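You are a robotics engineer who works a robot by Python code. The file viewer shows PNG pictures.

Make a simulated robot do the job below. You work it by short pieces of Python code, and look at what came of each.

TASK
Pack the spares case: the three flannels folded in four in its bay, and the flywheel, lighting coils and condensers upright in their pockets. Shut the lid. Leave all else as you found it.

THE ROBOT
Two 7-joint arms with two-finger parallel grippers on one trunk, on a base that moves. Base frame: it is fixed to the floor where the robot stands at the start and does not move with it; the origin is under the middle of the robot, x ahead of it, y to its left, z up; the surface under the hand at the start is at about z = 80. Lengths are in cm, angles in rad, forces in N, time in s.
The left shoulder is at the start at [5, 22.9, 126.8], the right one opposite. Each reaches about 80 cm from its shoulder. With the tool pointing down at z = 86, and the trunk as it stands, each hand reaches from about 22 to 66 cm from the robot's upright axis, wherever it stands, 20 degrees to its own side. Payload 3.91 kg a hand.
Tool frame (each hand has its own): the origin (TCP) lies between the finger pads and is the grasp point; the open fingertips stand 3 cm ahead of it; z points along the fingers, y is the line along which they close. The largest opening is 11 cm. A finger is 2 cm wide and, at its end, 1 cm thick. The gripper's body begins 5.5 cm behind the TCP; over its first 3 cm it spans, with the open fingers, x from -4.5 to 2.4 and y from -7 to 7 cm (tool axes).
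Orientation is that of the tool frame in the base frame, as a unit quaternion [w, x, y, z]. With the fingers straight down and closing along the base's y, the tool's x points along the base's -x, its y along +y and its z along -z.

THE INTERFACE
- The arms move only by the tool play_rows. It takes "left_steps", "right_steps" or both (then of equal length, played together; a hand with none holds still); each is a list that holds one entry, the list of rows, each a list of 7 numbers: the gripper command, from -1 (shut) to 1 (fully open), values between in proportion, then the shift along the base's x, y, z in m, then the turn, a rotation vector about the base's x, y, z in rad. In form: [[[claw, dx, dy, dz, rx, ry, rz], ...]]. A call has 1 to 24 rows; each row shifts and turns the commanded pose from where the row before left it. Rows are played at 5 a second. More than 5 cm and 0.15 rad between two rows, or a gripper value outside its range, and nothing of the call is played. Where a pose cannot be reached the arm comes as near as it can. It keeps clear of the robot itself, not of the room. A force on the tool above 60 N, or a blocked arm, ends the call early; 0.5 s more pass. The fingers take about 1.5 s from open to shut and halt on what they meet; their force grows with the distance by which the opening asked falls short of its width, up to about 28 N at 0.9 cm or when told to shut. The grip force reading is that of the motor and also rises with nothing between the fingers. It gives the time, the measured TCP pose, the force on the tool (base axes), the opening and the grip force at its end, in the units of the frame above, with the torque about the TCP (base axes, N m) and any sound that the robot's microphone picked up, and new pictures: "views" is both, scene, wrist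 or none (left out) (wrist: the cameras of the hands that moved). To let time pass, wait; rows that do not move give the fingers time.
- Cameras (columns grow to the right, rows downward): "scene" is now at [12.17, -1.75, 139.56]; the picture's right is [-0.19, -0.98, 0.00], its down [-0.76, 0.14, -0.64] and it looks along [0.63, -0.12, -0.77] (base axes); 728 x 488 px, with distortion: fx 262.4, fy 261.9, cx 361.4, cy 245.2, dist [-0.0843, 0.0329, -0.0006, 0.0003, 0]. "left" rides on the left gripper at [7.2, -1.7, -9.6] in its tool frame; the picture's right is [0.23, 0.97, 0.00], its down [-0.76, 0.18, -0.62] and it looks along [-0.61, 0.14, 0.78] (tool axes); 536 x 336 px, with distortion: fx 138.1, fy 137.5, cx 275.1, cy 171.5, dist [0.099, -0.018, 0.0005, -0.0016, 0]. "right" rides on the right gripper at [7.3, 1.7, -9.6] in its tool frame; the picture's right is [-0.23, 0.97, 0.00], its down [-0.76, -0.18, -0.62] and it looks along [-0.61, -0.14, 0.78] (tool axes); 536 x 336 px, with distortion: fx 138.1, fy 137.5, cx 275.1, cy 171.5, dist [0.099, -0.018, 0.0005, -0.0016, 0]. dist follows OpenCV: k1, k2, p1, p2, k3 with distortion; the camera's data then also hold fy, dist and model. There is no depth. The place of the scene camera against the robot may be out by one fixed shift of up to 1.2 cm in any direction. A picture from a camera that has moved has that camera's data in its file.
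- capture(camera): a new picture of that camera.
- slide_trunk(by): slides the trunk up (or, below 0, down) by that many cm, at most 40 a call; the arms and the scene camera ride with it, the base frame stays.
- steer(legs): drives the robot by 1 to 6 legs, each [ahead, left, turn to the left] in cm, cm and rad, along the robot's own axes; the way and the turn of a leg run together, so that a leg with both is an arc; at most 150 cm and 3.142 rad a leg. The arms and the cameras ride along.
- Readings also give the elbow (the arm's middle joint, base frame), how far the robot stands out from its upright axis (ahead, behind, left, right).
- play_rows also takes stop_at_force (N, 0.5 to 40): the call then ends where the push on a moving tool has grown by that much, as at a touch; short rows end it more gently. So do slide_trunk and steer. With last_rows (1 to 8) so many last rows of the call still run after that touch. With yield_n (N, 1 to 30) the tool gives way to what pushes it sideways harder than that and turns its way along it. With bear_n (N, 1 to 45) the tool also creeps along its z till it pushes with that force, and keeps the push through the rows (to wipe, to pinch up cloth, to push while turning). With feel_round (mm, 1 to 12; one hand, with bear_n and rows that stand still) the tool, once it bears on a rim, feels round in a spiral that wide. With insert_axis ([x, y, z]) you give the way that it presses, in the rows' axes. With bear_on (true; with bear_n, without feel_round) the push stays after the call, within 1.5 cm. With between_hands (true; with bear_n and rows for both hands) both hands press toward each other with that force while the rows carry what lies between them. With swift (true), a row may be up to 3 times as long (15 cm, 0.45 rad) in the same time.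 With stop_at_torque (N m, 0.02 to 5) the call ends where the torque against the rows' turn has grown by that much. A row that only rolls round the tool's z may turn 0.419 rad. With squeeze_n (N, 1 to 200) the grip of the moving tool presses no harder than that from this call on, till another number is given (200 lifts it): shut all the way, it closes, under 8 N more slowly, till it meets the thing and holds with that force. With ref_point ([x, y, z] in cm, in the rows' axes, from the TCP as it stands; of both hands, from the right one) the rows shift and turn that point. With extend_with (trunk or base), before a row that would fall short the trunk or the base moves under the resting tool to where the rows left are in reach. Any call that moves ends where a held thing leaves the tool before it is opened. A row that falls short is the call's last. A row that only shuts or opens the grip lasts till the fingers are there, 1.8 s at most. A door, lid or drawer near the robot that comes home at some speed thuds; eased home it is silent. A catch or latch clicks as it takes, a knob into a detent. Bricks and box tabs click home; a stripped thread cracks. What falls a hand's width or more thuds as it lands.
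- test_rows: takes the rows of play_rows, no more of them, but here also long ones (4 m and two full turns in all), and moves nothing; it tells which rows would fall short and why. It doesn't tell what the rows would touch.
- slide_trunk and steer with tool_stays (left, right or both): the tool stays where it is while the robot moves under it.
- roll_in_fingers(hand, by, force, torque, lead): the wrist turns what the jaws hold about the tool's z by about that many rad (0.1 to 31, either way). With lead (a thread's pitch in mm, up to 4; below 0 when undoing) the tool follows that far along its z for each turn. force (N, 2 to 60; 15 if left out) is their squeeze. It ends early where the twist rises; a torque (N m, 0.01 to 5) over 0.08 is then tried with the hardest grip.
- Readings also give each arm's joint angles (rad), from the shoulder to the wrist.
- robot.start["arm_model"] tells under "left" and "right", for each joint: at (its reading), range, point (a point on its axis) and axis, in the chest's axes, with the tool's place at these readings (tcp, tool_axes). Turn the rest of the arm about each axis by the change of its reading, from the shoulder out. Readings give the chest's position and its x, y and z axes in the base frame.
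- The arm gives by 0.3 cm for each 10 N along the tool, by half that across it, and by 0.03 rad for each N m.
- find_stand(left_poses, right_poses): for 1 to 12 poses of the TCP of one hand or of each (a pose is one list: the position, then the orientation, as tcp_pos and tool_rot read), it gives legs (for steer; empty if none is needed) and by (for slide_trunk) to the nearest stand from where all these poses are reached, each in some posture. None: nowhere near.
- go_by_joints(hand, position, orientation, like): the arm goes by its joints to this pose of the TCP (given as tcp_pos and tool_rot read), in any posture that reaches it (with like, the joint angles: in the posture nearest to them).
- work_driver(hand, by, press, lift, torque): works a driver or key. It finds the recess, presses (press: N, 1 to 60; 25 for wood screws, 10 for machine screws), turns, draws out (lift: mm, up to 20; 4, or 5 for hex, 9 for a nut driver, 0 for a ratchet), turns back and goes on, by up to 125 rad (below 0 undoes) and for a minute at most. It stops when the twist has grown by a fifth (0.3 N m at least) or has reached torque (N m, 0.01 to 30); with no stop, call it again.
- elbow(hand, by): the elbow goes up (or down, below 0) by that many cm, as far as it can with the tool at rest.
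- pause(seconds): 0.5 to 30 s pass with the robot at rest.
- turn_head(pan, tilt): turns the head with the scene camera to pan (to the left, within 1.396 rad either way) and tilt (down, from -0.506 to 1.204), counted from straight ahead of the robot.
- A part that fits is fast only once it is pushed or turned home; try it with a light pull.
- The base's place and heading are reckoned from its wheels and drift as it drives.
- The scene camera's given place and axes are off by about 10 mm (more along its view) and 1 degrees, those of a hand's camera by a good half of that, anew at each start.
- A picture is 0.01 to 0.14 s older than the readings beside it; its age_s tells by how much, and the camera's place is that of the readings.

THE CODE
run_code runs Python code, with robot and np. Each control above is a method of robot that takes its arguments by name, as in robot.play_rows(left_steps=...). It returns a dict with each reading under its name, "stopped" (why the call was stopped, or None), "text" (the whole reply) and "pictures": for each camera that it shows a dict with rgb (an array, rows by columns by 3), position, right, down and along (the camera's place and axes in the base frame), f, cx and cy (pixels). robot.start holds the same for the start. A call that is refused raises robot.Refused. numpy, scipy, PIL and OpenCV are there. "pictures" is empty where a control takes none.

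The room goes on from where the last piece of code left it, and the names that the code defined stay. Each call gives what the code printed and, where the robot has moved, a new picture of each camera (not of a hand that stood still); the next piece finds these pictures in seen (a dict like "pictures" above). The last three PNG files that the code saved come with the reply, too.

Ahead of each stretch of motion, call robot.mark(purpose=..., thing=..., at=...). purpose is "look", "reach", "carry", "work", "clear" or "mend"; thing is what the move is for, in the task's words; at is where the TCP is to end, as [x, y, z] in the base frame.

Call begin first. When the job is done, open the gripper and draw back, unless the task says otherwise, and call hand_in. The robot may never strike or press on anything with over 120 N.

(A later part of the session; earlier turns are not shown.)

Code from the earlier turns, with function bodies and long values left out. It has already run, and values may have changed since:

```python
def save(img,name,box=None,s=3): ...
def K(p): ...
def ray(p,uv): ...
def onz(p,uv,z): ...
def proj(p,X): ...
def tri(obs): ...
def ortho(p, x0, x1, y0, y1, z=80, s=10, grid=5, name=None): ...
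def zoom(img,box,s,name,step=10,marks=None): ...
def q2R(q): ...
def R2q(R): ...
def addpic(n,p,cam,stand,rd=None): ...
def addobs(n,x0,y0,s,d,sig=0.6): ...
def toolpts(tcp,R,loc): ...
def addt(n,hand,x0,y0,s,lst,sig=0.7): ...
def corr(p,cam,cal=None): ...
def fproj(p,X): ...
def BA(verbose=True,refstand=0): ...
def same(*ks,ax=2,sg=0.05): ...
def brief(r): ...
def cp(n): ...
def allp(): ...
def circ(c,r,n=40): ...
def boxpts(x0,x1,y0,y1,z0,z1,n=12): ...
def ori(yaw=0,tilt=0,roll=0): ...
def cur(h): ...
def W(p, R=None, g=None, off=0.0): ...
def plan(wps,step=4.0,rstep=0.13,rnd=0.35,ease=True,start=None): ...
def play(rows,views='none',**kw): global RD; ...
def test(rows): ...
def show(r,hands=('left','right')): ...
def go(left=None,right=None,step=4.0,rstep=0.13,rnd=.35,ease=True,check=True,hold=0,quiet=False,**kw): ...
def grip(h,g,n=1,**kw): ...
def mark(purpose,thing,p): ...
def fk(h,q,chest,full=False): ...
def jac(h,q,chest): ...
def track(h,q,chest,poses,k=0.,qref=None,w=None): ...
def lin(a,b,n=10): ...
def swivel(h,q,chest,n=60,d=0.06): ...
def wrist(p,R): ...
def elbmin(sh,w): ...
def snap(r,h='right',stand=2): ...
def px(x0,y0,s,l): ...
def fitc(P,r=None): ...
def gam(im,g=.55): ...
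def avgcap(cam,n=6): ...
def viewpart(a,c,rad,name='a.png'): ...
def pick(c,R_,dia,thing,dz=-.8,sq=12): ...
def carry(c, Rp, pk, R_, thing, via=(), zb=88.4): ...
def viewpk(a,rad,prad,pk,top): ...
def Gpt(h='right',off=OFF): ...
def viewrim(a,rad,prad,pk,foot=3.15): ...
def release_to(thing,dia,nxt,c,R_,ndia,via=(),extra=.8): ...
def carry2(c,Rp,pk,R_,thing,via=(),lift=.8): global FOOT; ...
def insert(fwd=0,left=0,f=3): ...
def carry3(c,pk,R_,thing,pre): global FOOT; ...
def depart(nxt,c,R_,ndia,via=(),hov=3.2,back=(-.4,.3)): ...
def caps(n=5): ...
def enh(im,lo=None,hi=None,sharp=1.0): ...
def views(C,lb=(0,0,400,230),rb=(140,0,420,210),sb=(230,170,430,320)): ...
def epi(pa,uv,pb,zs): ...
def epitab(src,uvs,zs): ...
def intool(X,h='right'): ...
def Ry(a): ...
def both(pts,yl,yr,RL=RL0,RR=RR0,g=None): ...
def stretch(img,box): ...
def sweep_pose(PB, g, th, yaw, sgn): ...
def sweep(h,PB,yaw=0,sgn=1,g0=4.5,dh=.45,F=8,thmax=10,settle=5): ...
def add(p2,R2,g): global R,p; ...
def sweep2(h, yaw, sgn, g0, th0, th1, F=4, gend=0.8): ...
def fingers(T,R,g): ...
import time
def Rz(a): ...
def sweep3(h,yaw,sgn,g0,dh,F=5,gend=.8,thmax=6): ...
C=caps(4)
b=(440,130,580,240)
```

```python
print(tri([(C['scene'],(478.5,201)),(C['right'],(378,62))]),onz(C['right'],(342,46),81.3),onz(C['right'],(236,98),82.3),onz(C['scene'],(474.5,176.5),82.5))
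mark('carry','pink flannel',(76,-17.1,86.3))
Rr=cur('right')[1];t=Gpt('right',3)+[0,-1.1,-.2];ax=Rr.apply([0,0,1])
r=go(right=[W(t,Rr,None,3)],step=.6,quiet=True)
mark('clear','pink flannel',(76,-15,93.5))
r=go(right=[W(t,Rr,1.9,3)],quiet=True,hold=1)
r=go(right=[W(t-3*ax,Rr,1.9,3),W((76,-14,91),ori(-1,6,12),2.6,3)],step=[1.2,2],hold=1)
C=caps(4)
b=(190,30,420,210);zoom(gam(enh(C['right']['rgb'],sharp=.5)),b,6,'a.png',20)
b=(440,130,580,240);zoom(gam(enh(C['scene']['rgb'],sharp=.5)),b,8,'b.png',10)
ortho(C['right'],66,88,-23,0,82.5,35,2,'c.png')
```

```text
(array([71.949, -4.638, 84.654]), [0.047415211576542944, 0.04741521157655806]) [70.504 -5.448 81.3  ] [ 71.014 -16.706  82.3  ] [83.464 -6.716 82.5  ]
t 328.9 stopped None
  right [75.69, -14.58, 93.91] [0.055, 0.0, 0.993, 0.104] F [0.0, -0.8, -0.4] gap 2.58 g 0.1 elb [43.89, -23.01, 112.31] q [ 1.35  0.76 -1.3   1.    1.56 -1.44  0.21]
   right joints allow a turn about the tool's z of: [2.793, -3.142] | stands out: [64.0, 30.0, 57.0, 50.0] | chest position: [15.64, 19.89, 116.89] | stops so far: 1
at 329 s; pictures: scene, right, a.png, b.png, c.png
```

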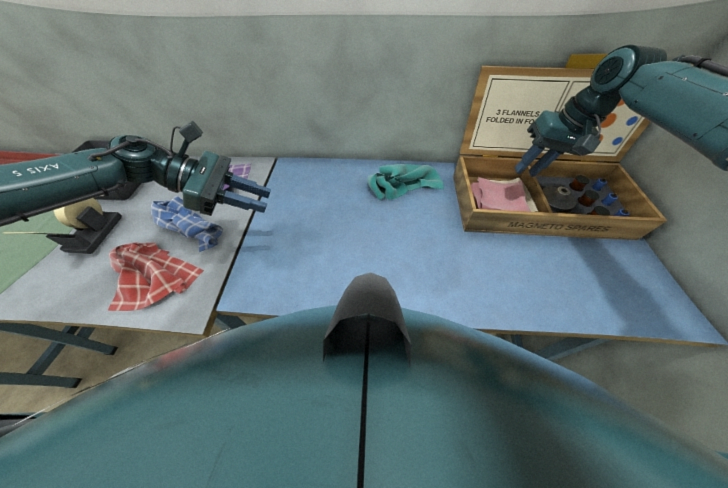

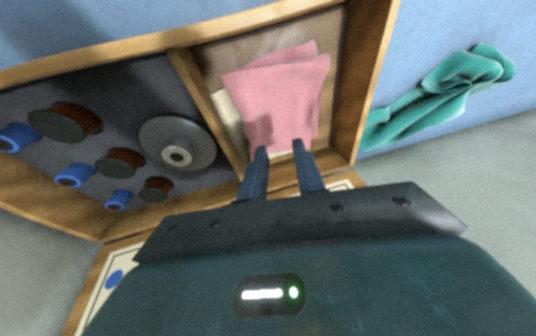

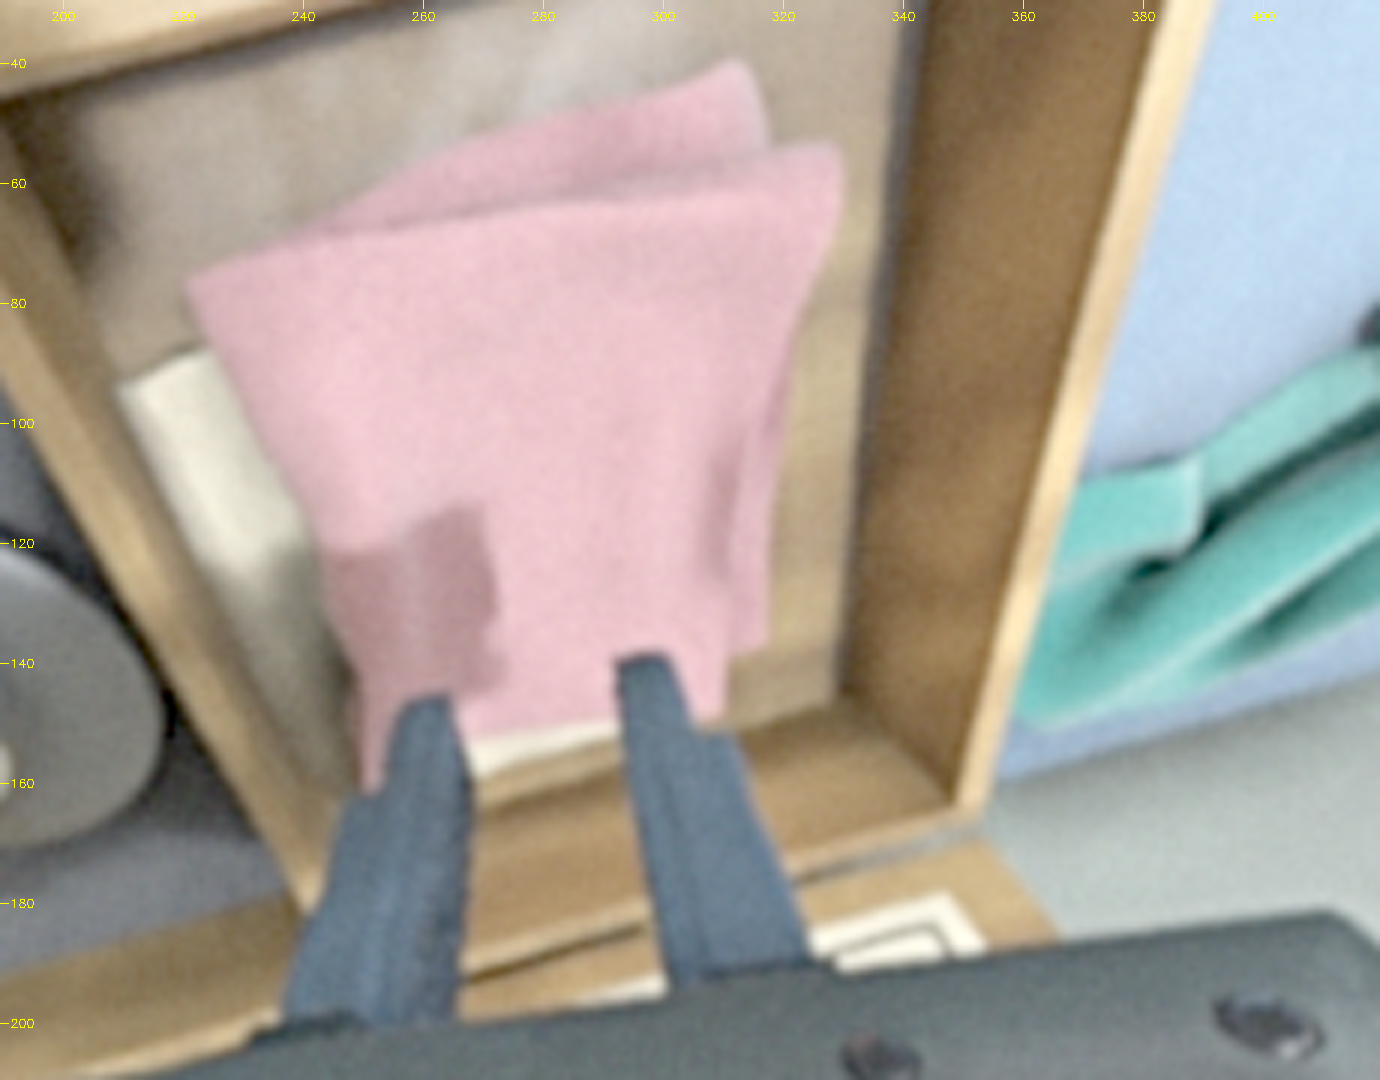

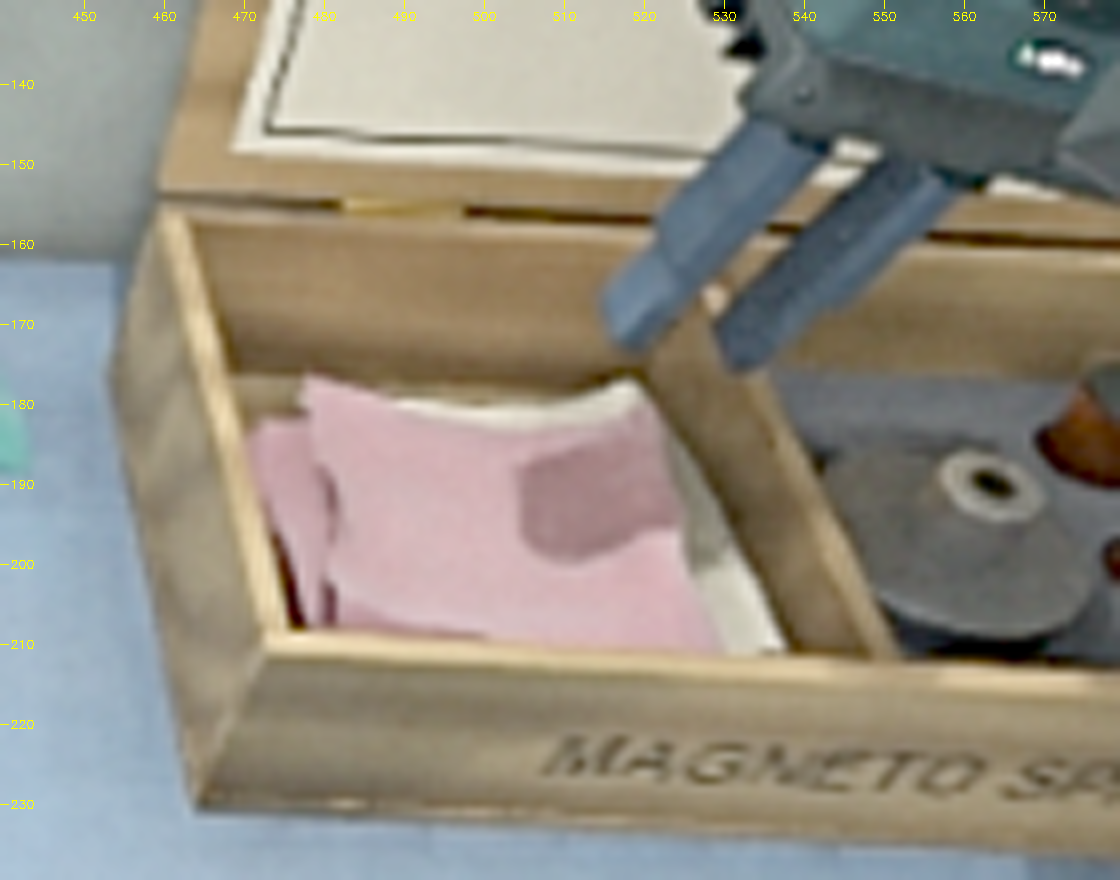

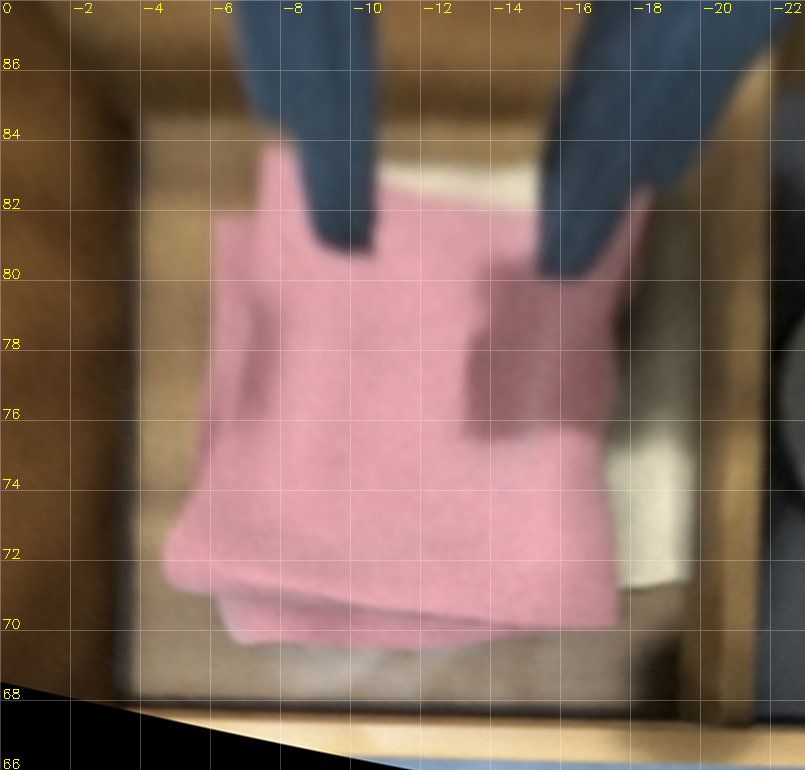

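```python
Cold=C
mark('reach','green flannel',(81,3.2,90))
r=go(right=[W((75.5,-7,92),ori(35,3,5),3.2,3),W((75,3.2,87.2),ori(90,0,0),3.6,3)],step=3,rstep=.145,quiet=True)
r=robot.steer(legs=[[6,0,0]]);RD=r;show(r)
C=caps(6)
b=(180,40,380,200);zoom(gam(enh(C['right']['rgb'],sharp=.5)),b,7,'a.png',10)
ortho(C['right'],72,92,-4,22,80.0,40,2,'b.png')
ortho(C['scene'],72,92,-4,22,80.0,40,2,'c.png')
```

```text
t 333.2 stopped None
  left [67.74, 43.51, 94.44] [0.338, 0.637, -0.587, 0.369] F [0.3, -0.1, 1.5] gap 2.86 g 0.1 elb [39.6, 70.7, 112.69] q [ 1.27  1.18 -1.58  1.61 -0.58  0.97 -1.57]
  right [81.01, 3.15, 90.09] [-0.002, -0.705, 0.709, 0.0] F [0.7, -0.5, -0.2] gap 3.47 g 0.1 elb [55.6, -12.7, 111.79] q [ 1.4   0.38 -1.5   1.01  1.43 -1.49 -0.94]
   stands out: [65.0, 30.0, 57.0, 39.0] | chest position: [21.64, 19.89, 116.82] | stops so far: 1
at 333 s; pictures: scene, right, left, a.png, b.png, c.png
```

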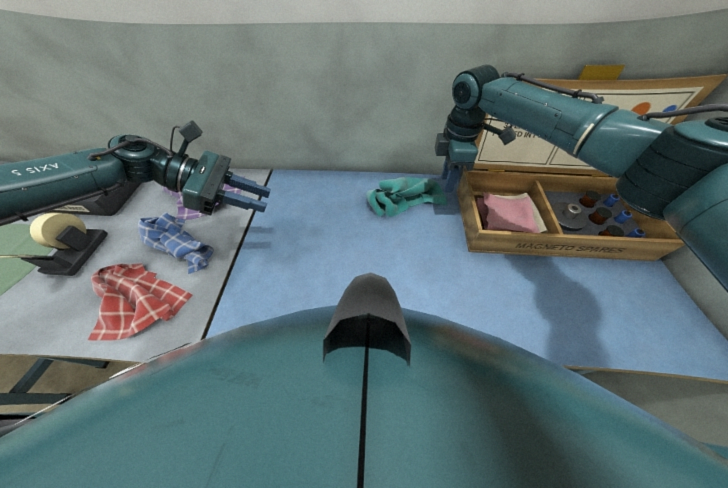

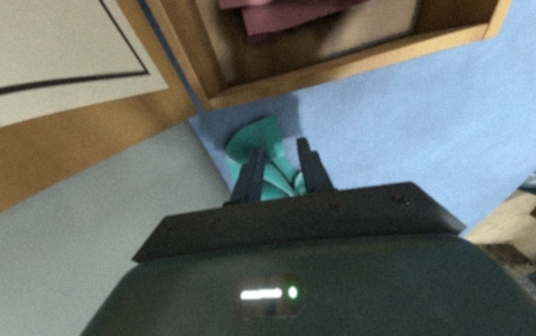

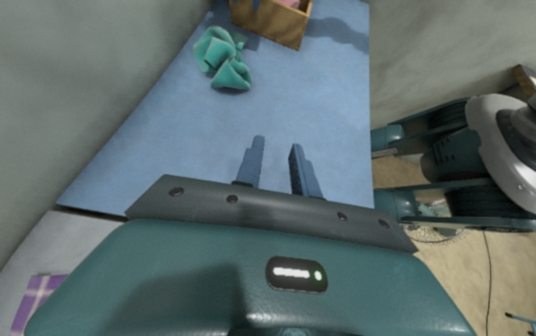

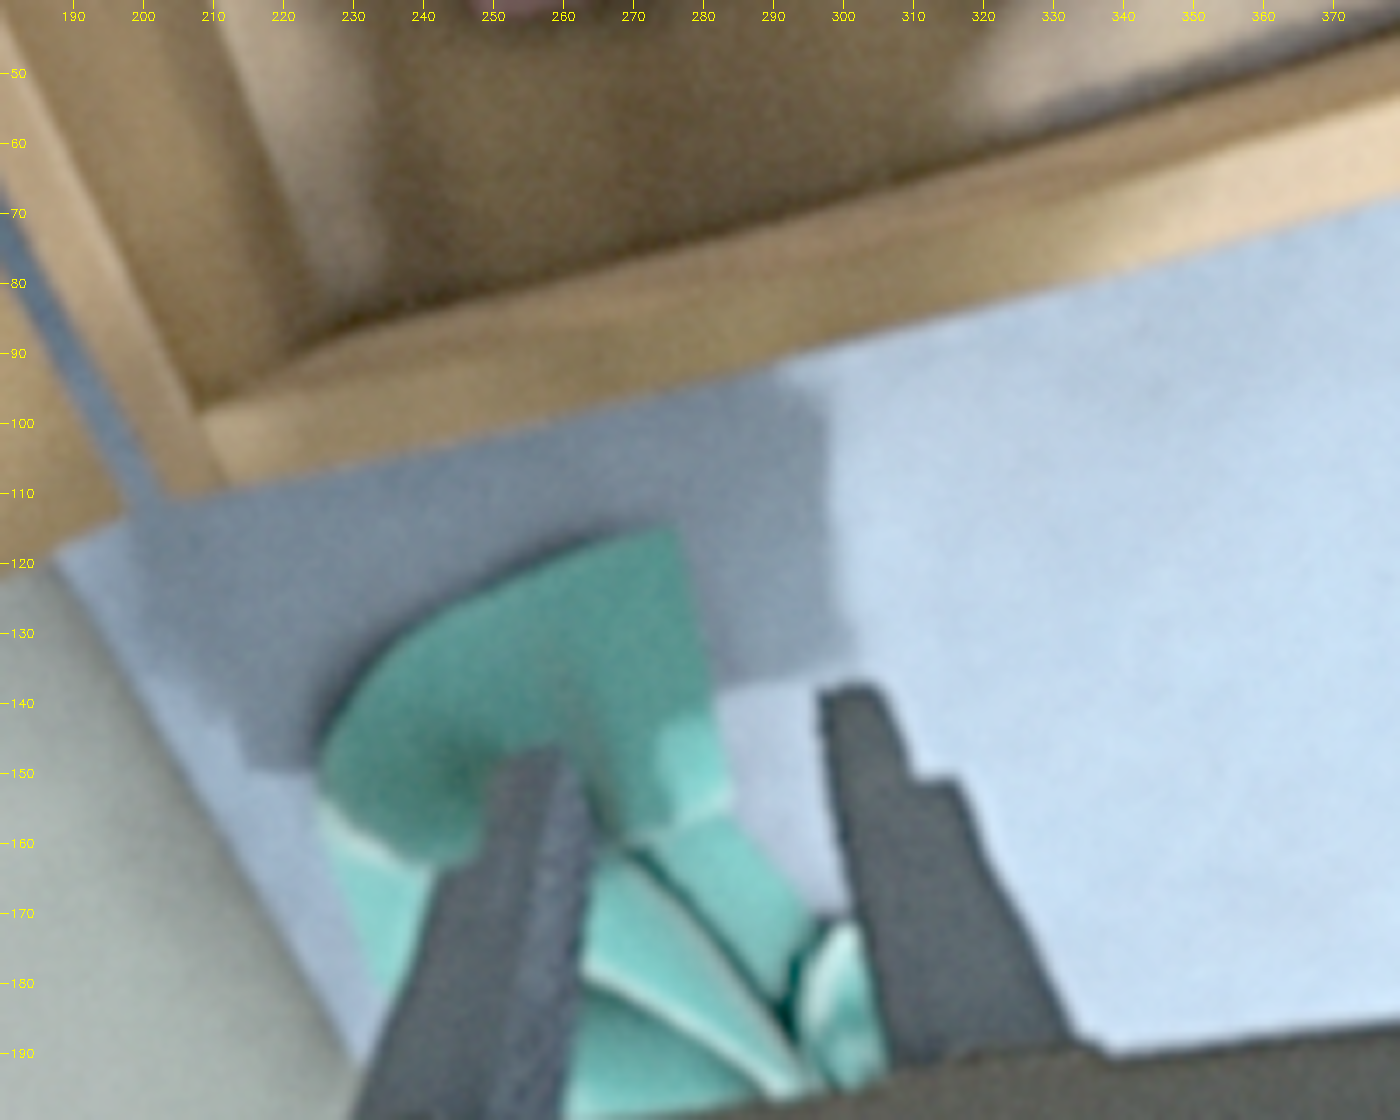

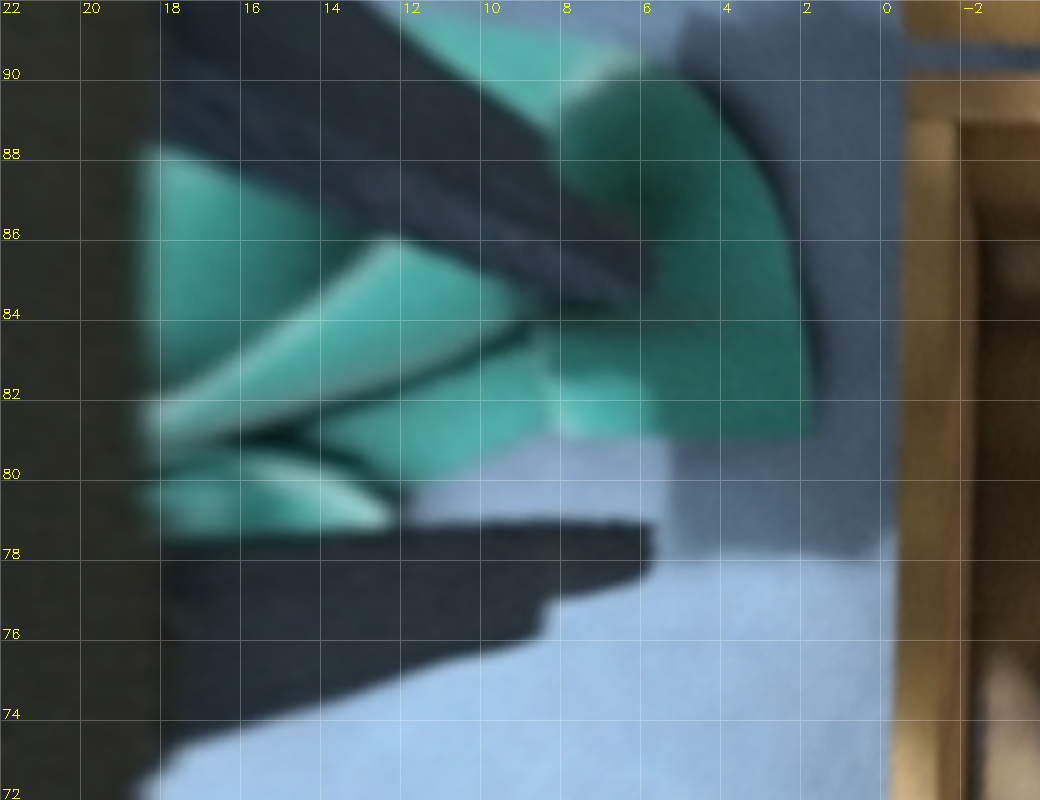

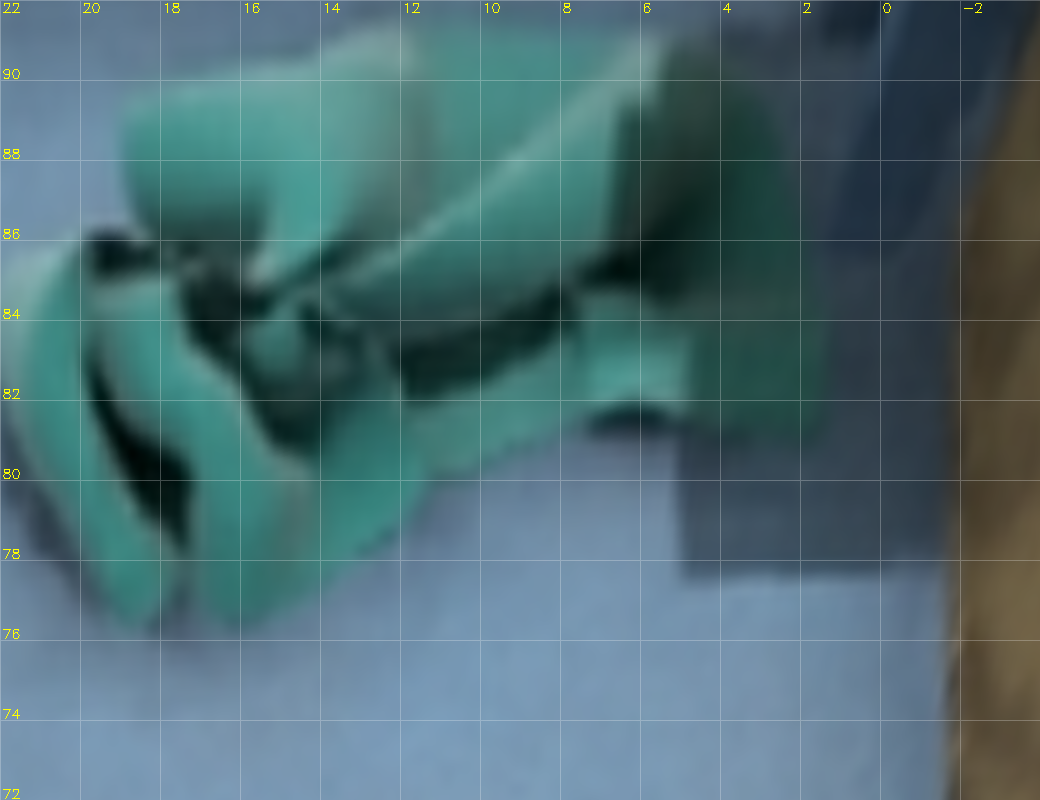

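```python
mark('reach','green flannel',(83.6,2.55,83.2))
p,R=sweep_pose((83.9,2.55,80.45),3.4,.9,90,-1)
r=go(right=[W(p+[0,0,2],R,3.4),W(p,R,3.4)],step=[2,1.2],quiet=True)
r=play({'right':[[3.4/5.5-1,0,0,0,0,0,0]]*5},bear_n=5);show(r,['right'])
C=caps(3)
b=(200,90,350,200);zoom(gam(enh(C['right']['rgb'],sharp=.5)),b,8,'a.png',10)
```

```text
t 335.9 stopped None
  right [82.18, 2.6, 83.31] [-0.006, 0.708, -0.706, 0.007] F [-0.6, -0.7, 5.5] gap 3.44 g 0.0 elb [55.59, -10.58, 108.51] q [ 1.29  0.31 -1.5   0.83  1.37 -1.36 -1.04]
   right joints allow a turn about the tool's z of: [4.014, -1.92] | stands out: [66.0, 30.0, 57.0, 37.0] | chest position: [21.57, 19.88, 116.81] | stops so far: 1
at 336 s; pictures: scene, right, a.png
```

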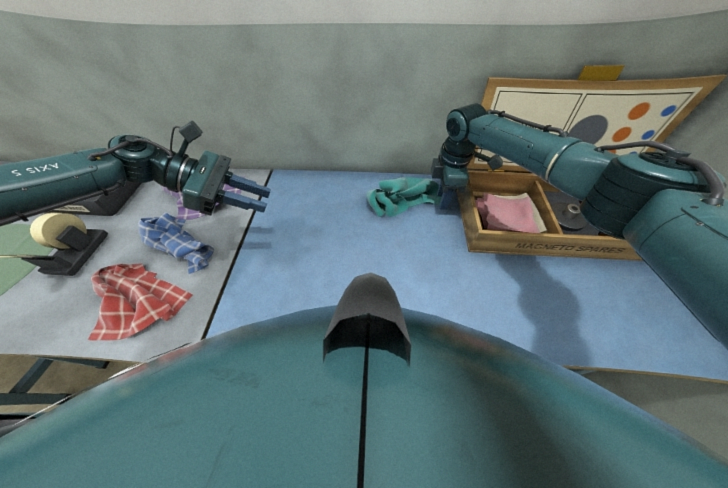

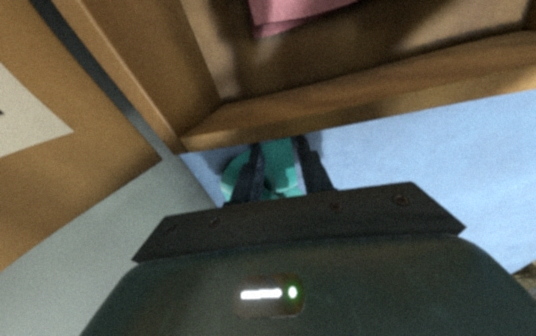

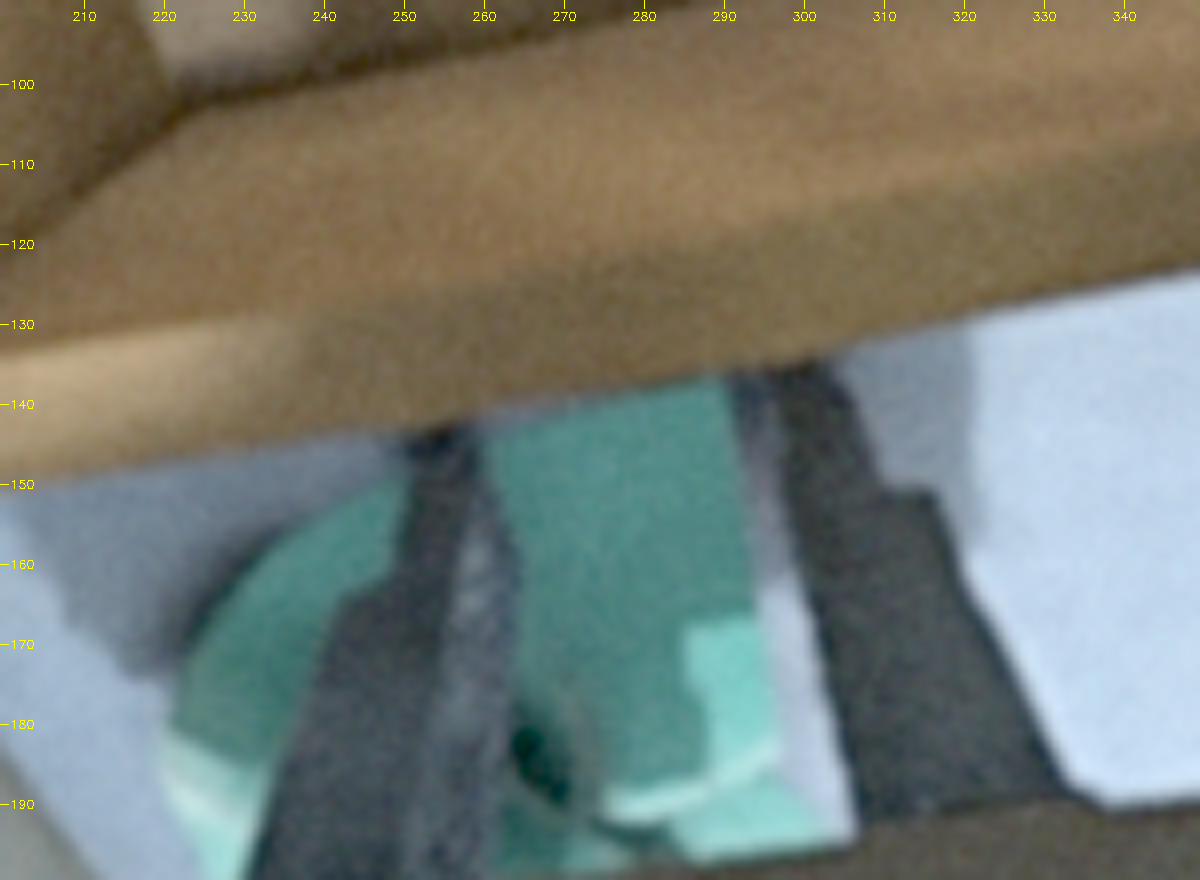

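```python
p,R=cur('right');g0=3.44;PB=p+R.apply([0,-g0/2,3]);rows=[]
for g,th in [(2.85,1.1),(2.3,1.4),(1.75,1.8),(1.2,2.3),(.7,2.8)]:
    p2,R2=sweep_pose(PB,g,th,90,-1)
    rows.append([g/5.5-1,*map(float,(p2-p)/100),*map(float,(R2*R.inv()).as_rotvec())]);p,R=p2,R2
rows+=[[-1,.002,0,0,0,0,0],[-1,0,0,0,0,0,0]]
r=play({'right':rows});show(r,['right'])
C=caps(3)
b=(220,110,340,200);zoom(gam(enh(C['right']['rgb'],sharp=.5)),b,9,'a.png',10)
b=(410,165,475,225);zoom(gam(enh(C['scene']['rgb'],sharp=.5)),b,16,'b.png',10)
b=(200,10,280,80);zoom(gam(enh(C['left']['rgb'],sharp=.5)),b,14,'c.png',10)
```

```text
t 337.4 stopped None
  right [83.65, 2.62, 83.35] [0.017, -0.706, 0.708, -0.014] F [-1.1, -0.7, 5.4] gap 0.25 g 24.7 elb [55.91, -9.2, 108.52] q [ 1.29  0.26 -1.49  0.73  1.37 -1.33 -1.09]
   right joints allow a turn about the tool's z of: [4.189, -1.92] | stands out: [67.0, 30.0, 57.0, 35.0] | chest position: [21.56, 19.88, 116.81] | stops so far: 1
at 337 s; pictures: scene, right, a.png, b.png, c.png
```

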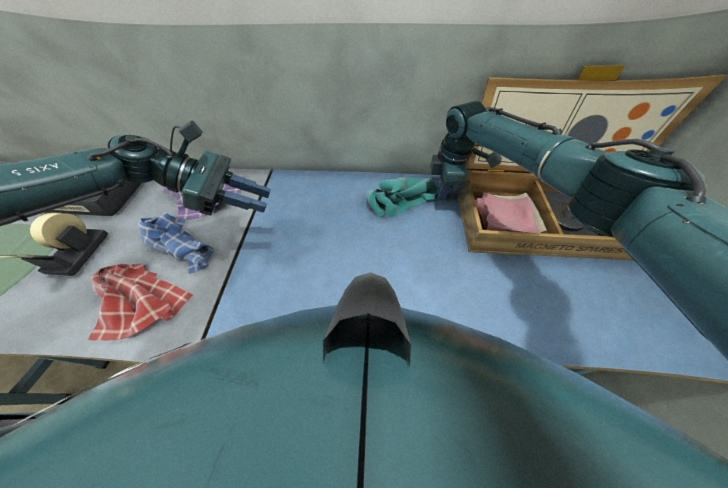

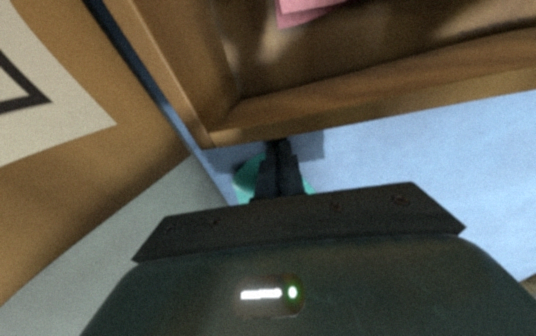

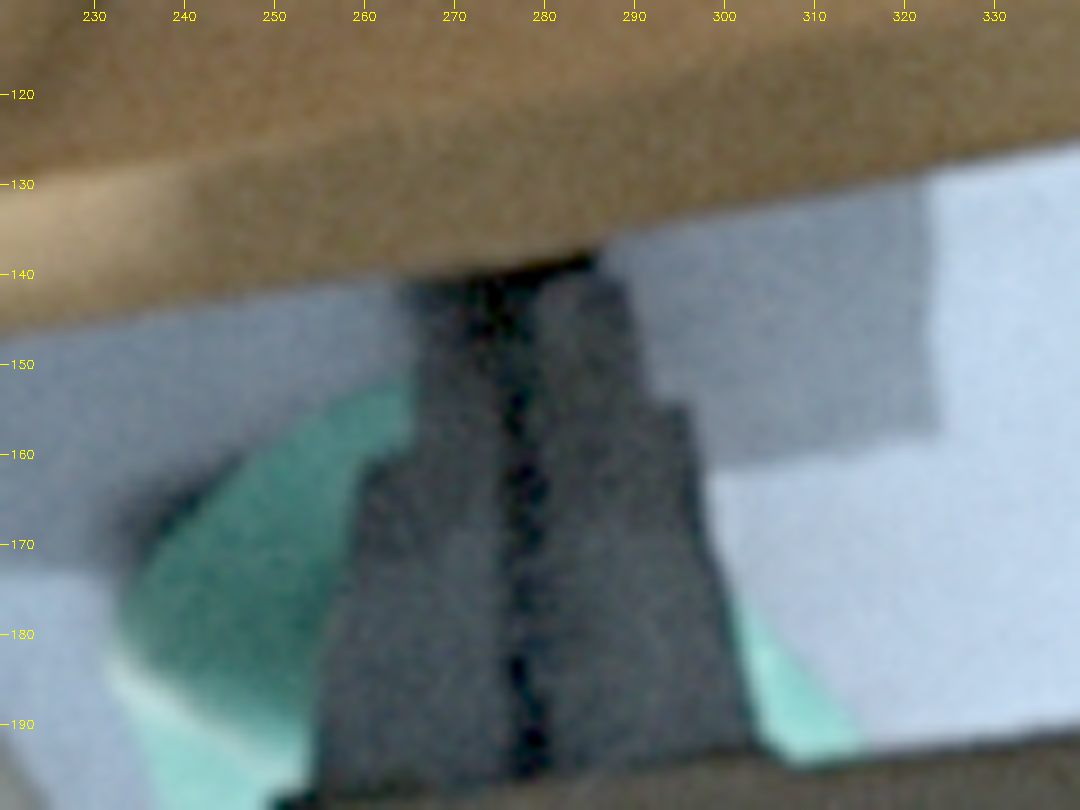

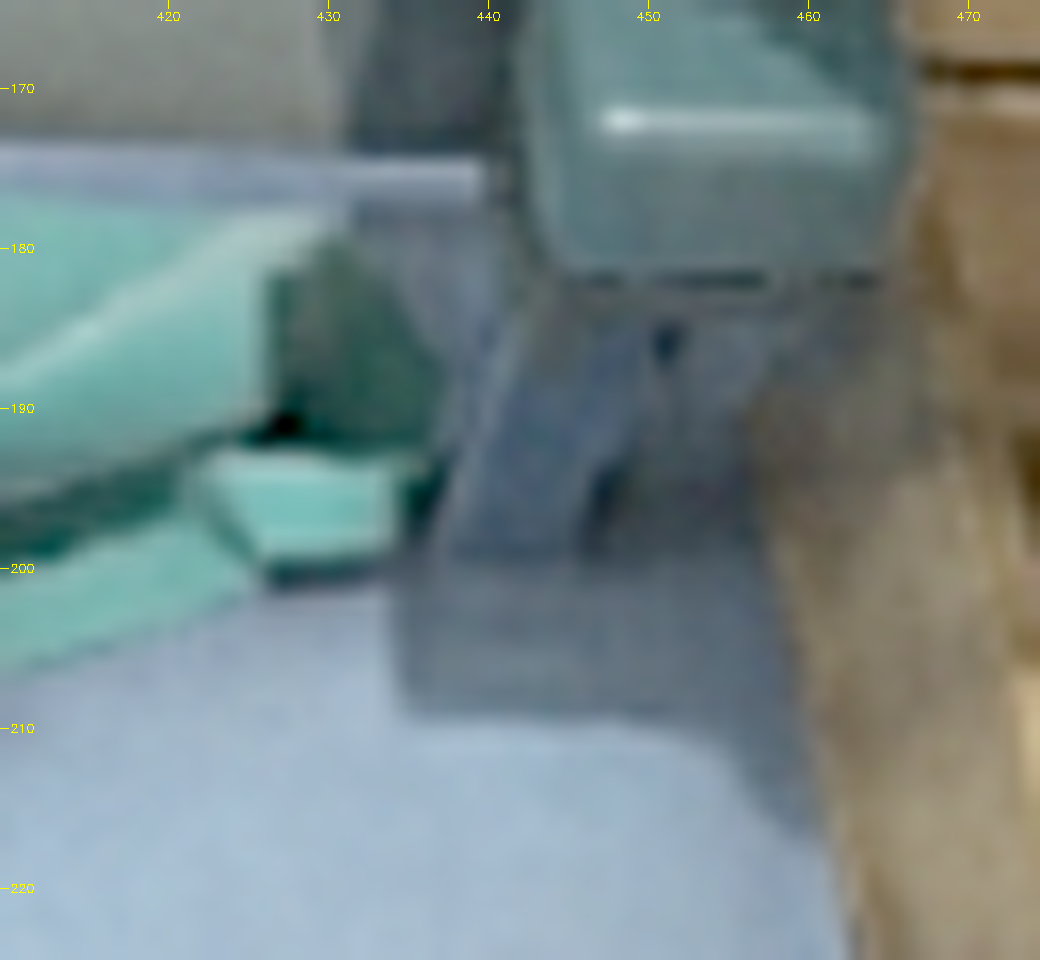

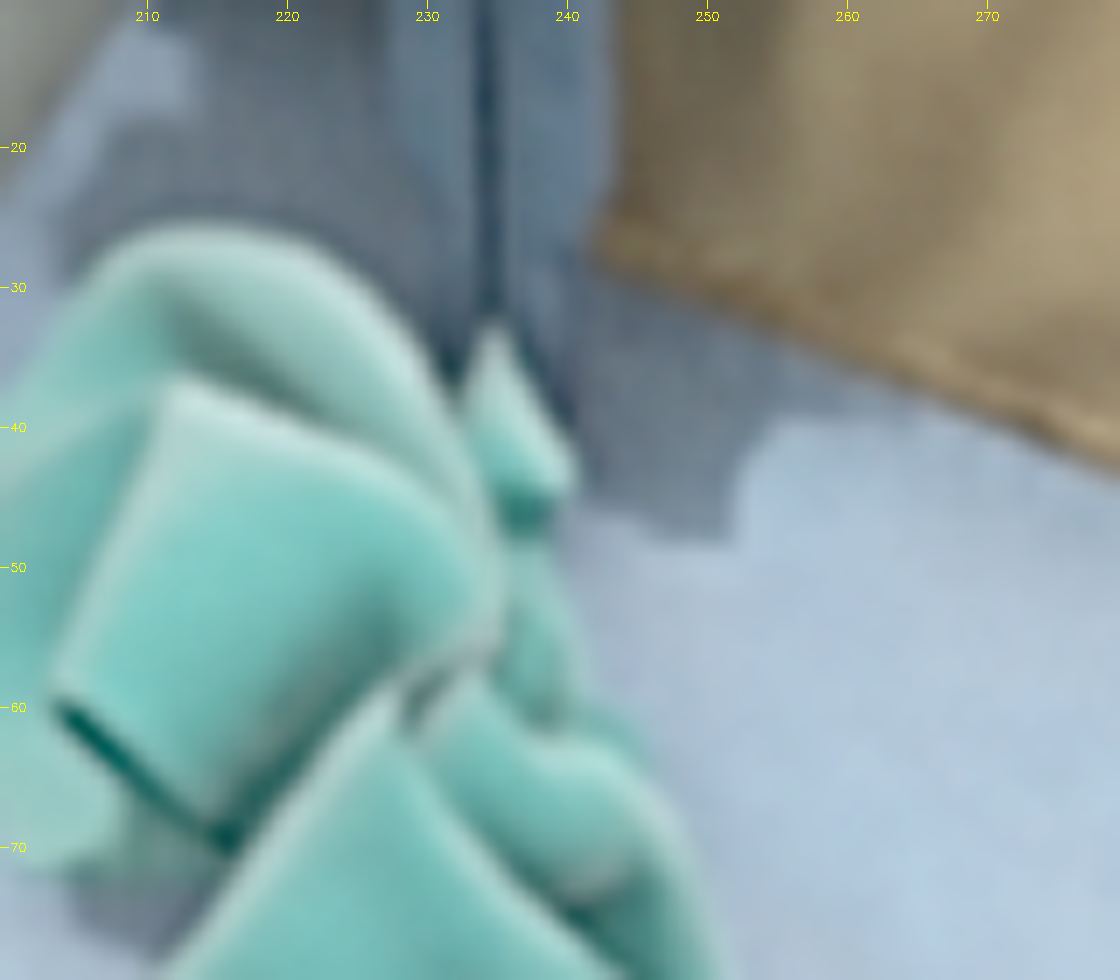

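```python
mark('carry','green flannel',(69,16,115))
r=go(right=[W((82.5,4.5,86),ori(90,0),None,3),W((76,10.5,101),ori(90,0),None,3),W((69,16,111.8),ori(90,-3),None,3)],step=[1.6,2.5,2.2],hold=6)
time.sleep(1.5)
C=caps(2)
views(C,(140,0,420,200),(140,0,420,210),(290,60,480,330))
```

```text
t 343.1 stopped None
  right [68.98, 16.13, 114.45] [0.017, 0.707, -0.707, 0.021] F [-0.1, -0.7, 0.1] gap 0.24 g 25.1 elb [55.1, -8.9, 127.69] q [ 1.94  0.26 -1.56  1.37  1.87 -1.79 -0.43]
   right joints allow a turn about the tool's z of: [3.84, -2.618] | stands out: [53.0, 30.0, 57.0, 35.0] | chest position: [21.62, 19.87, 116.77] | stops so far: 1
at 346 s; pictures: scene, right, a.png, b.png, c.png
```

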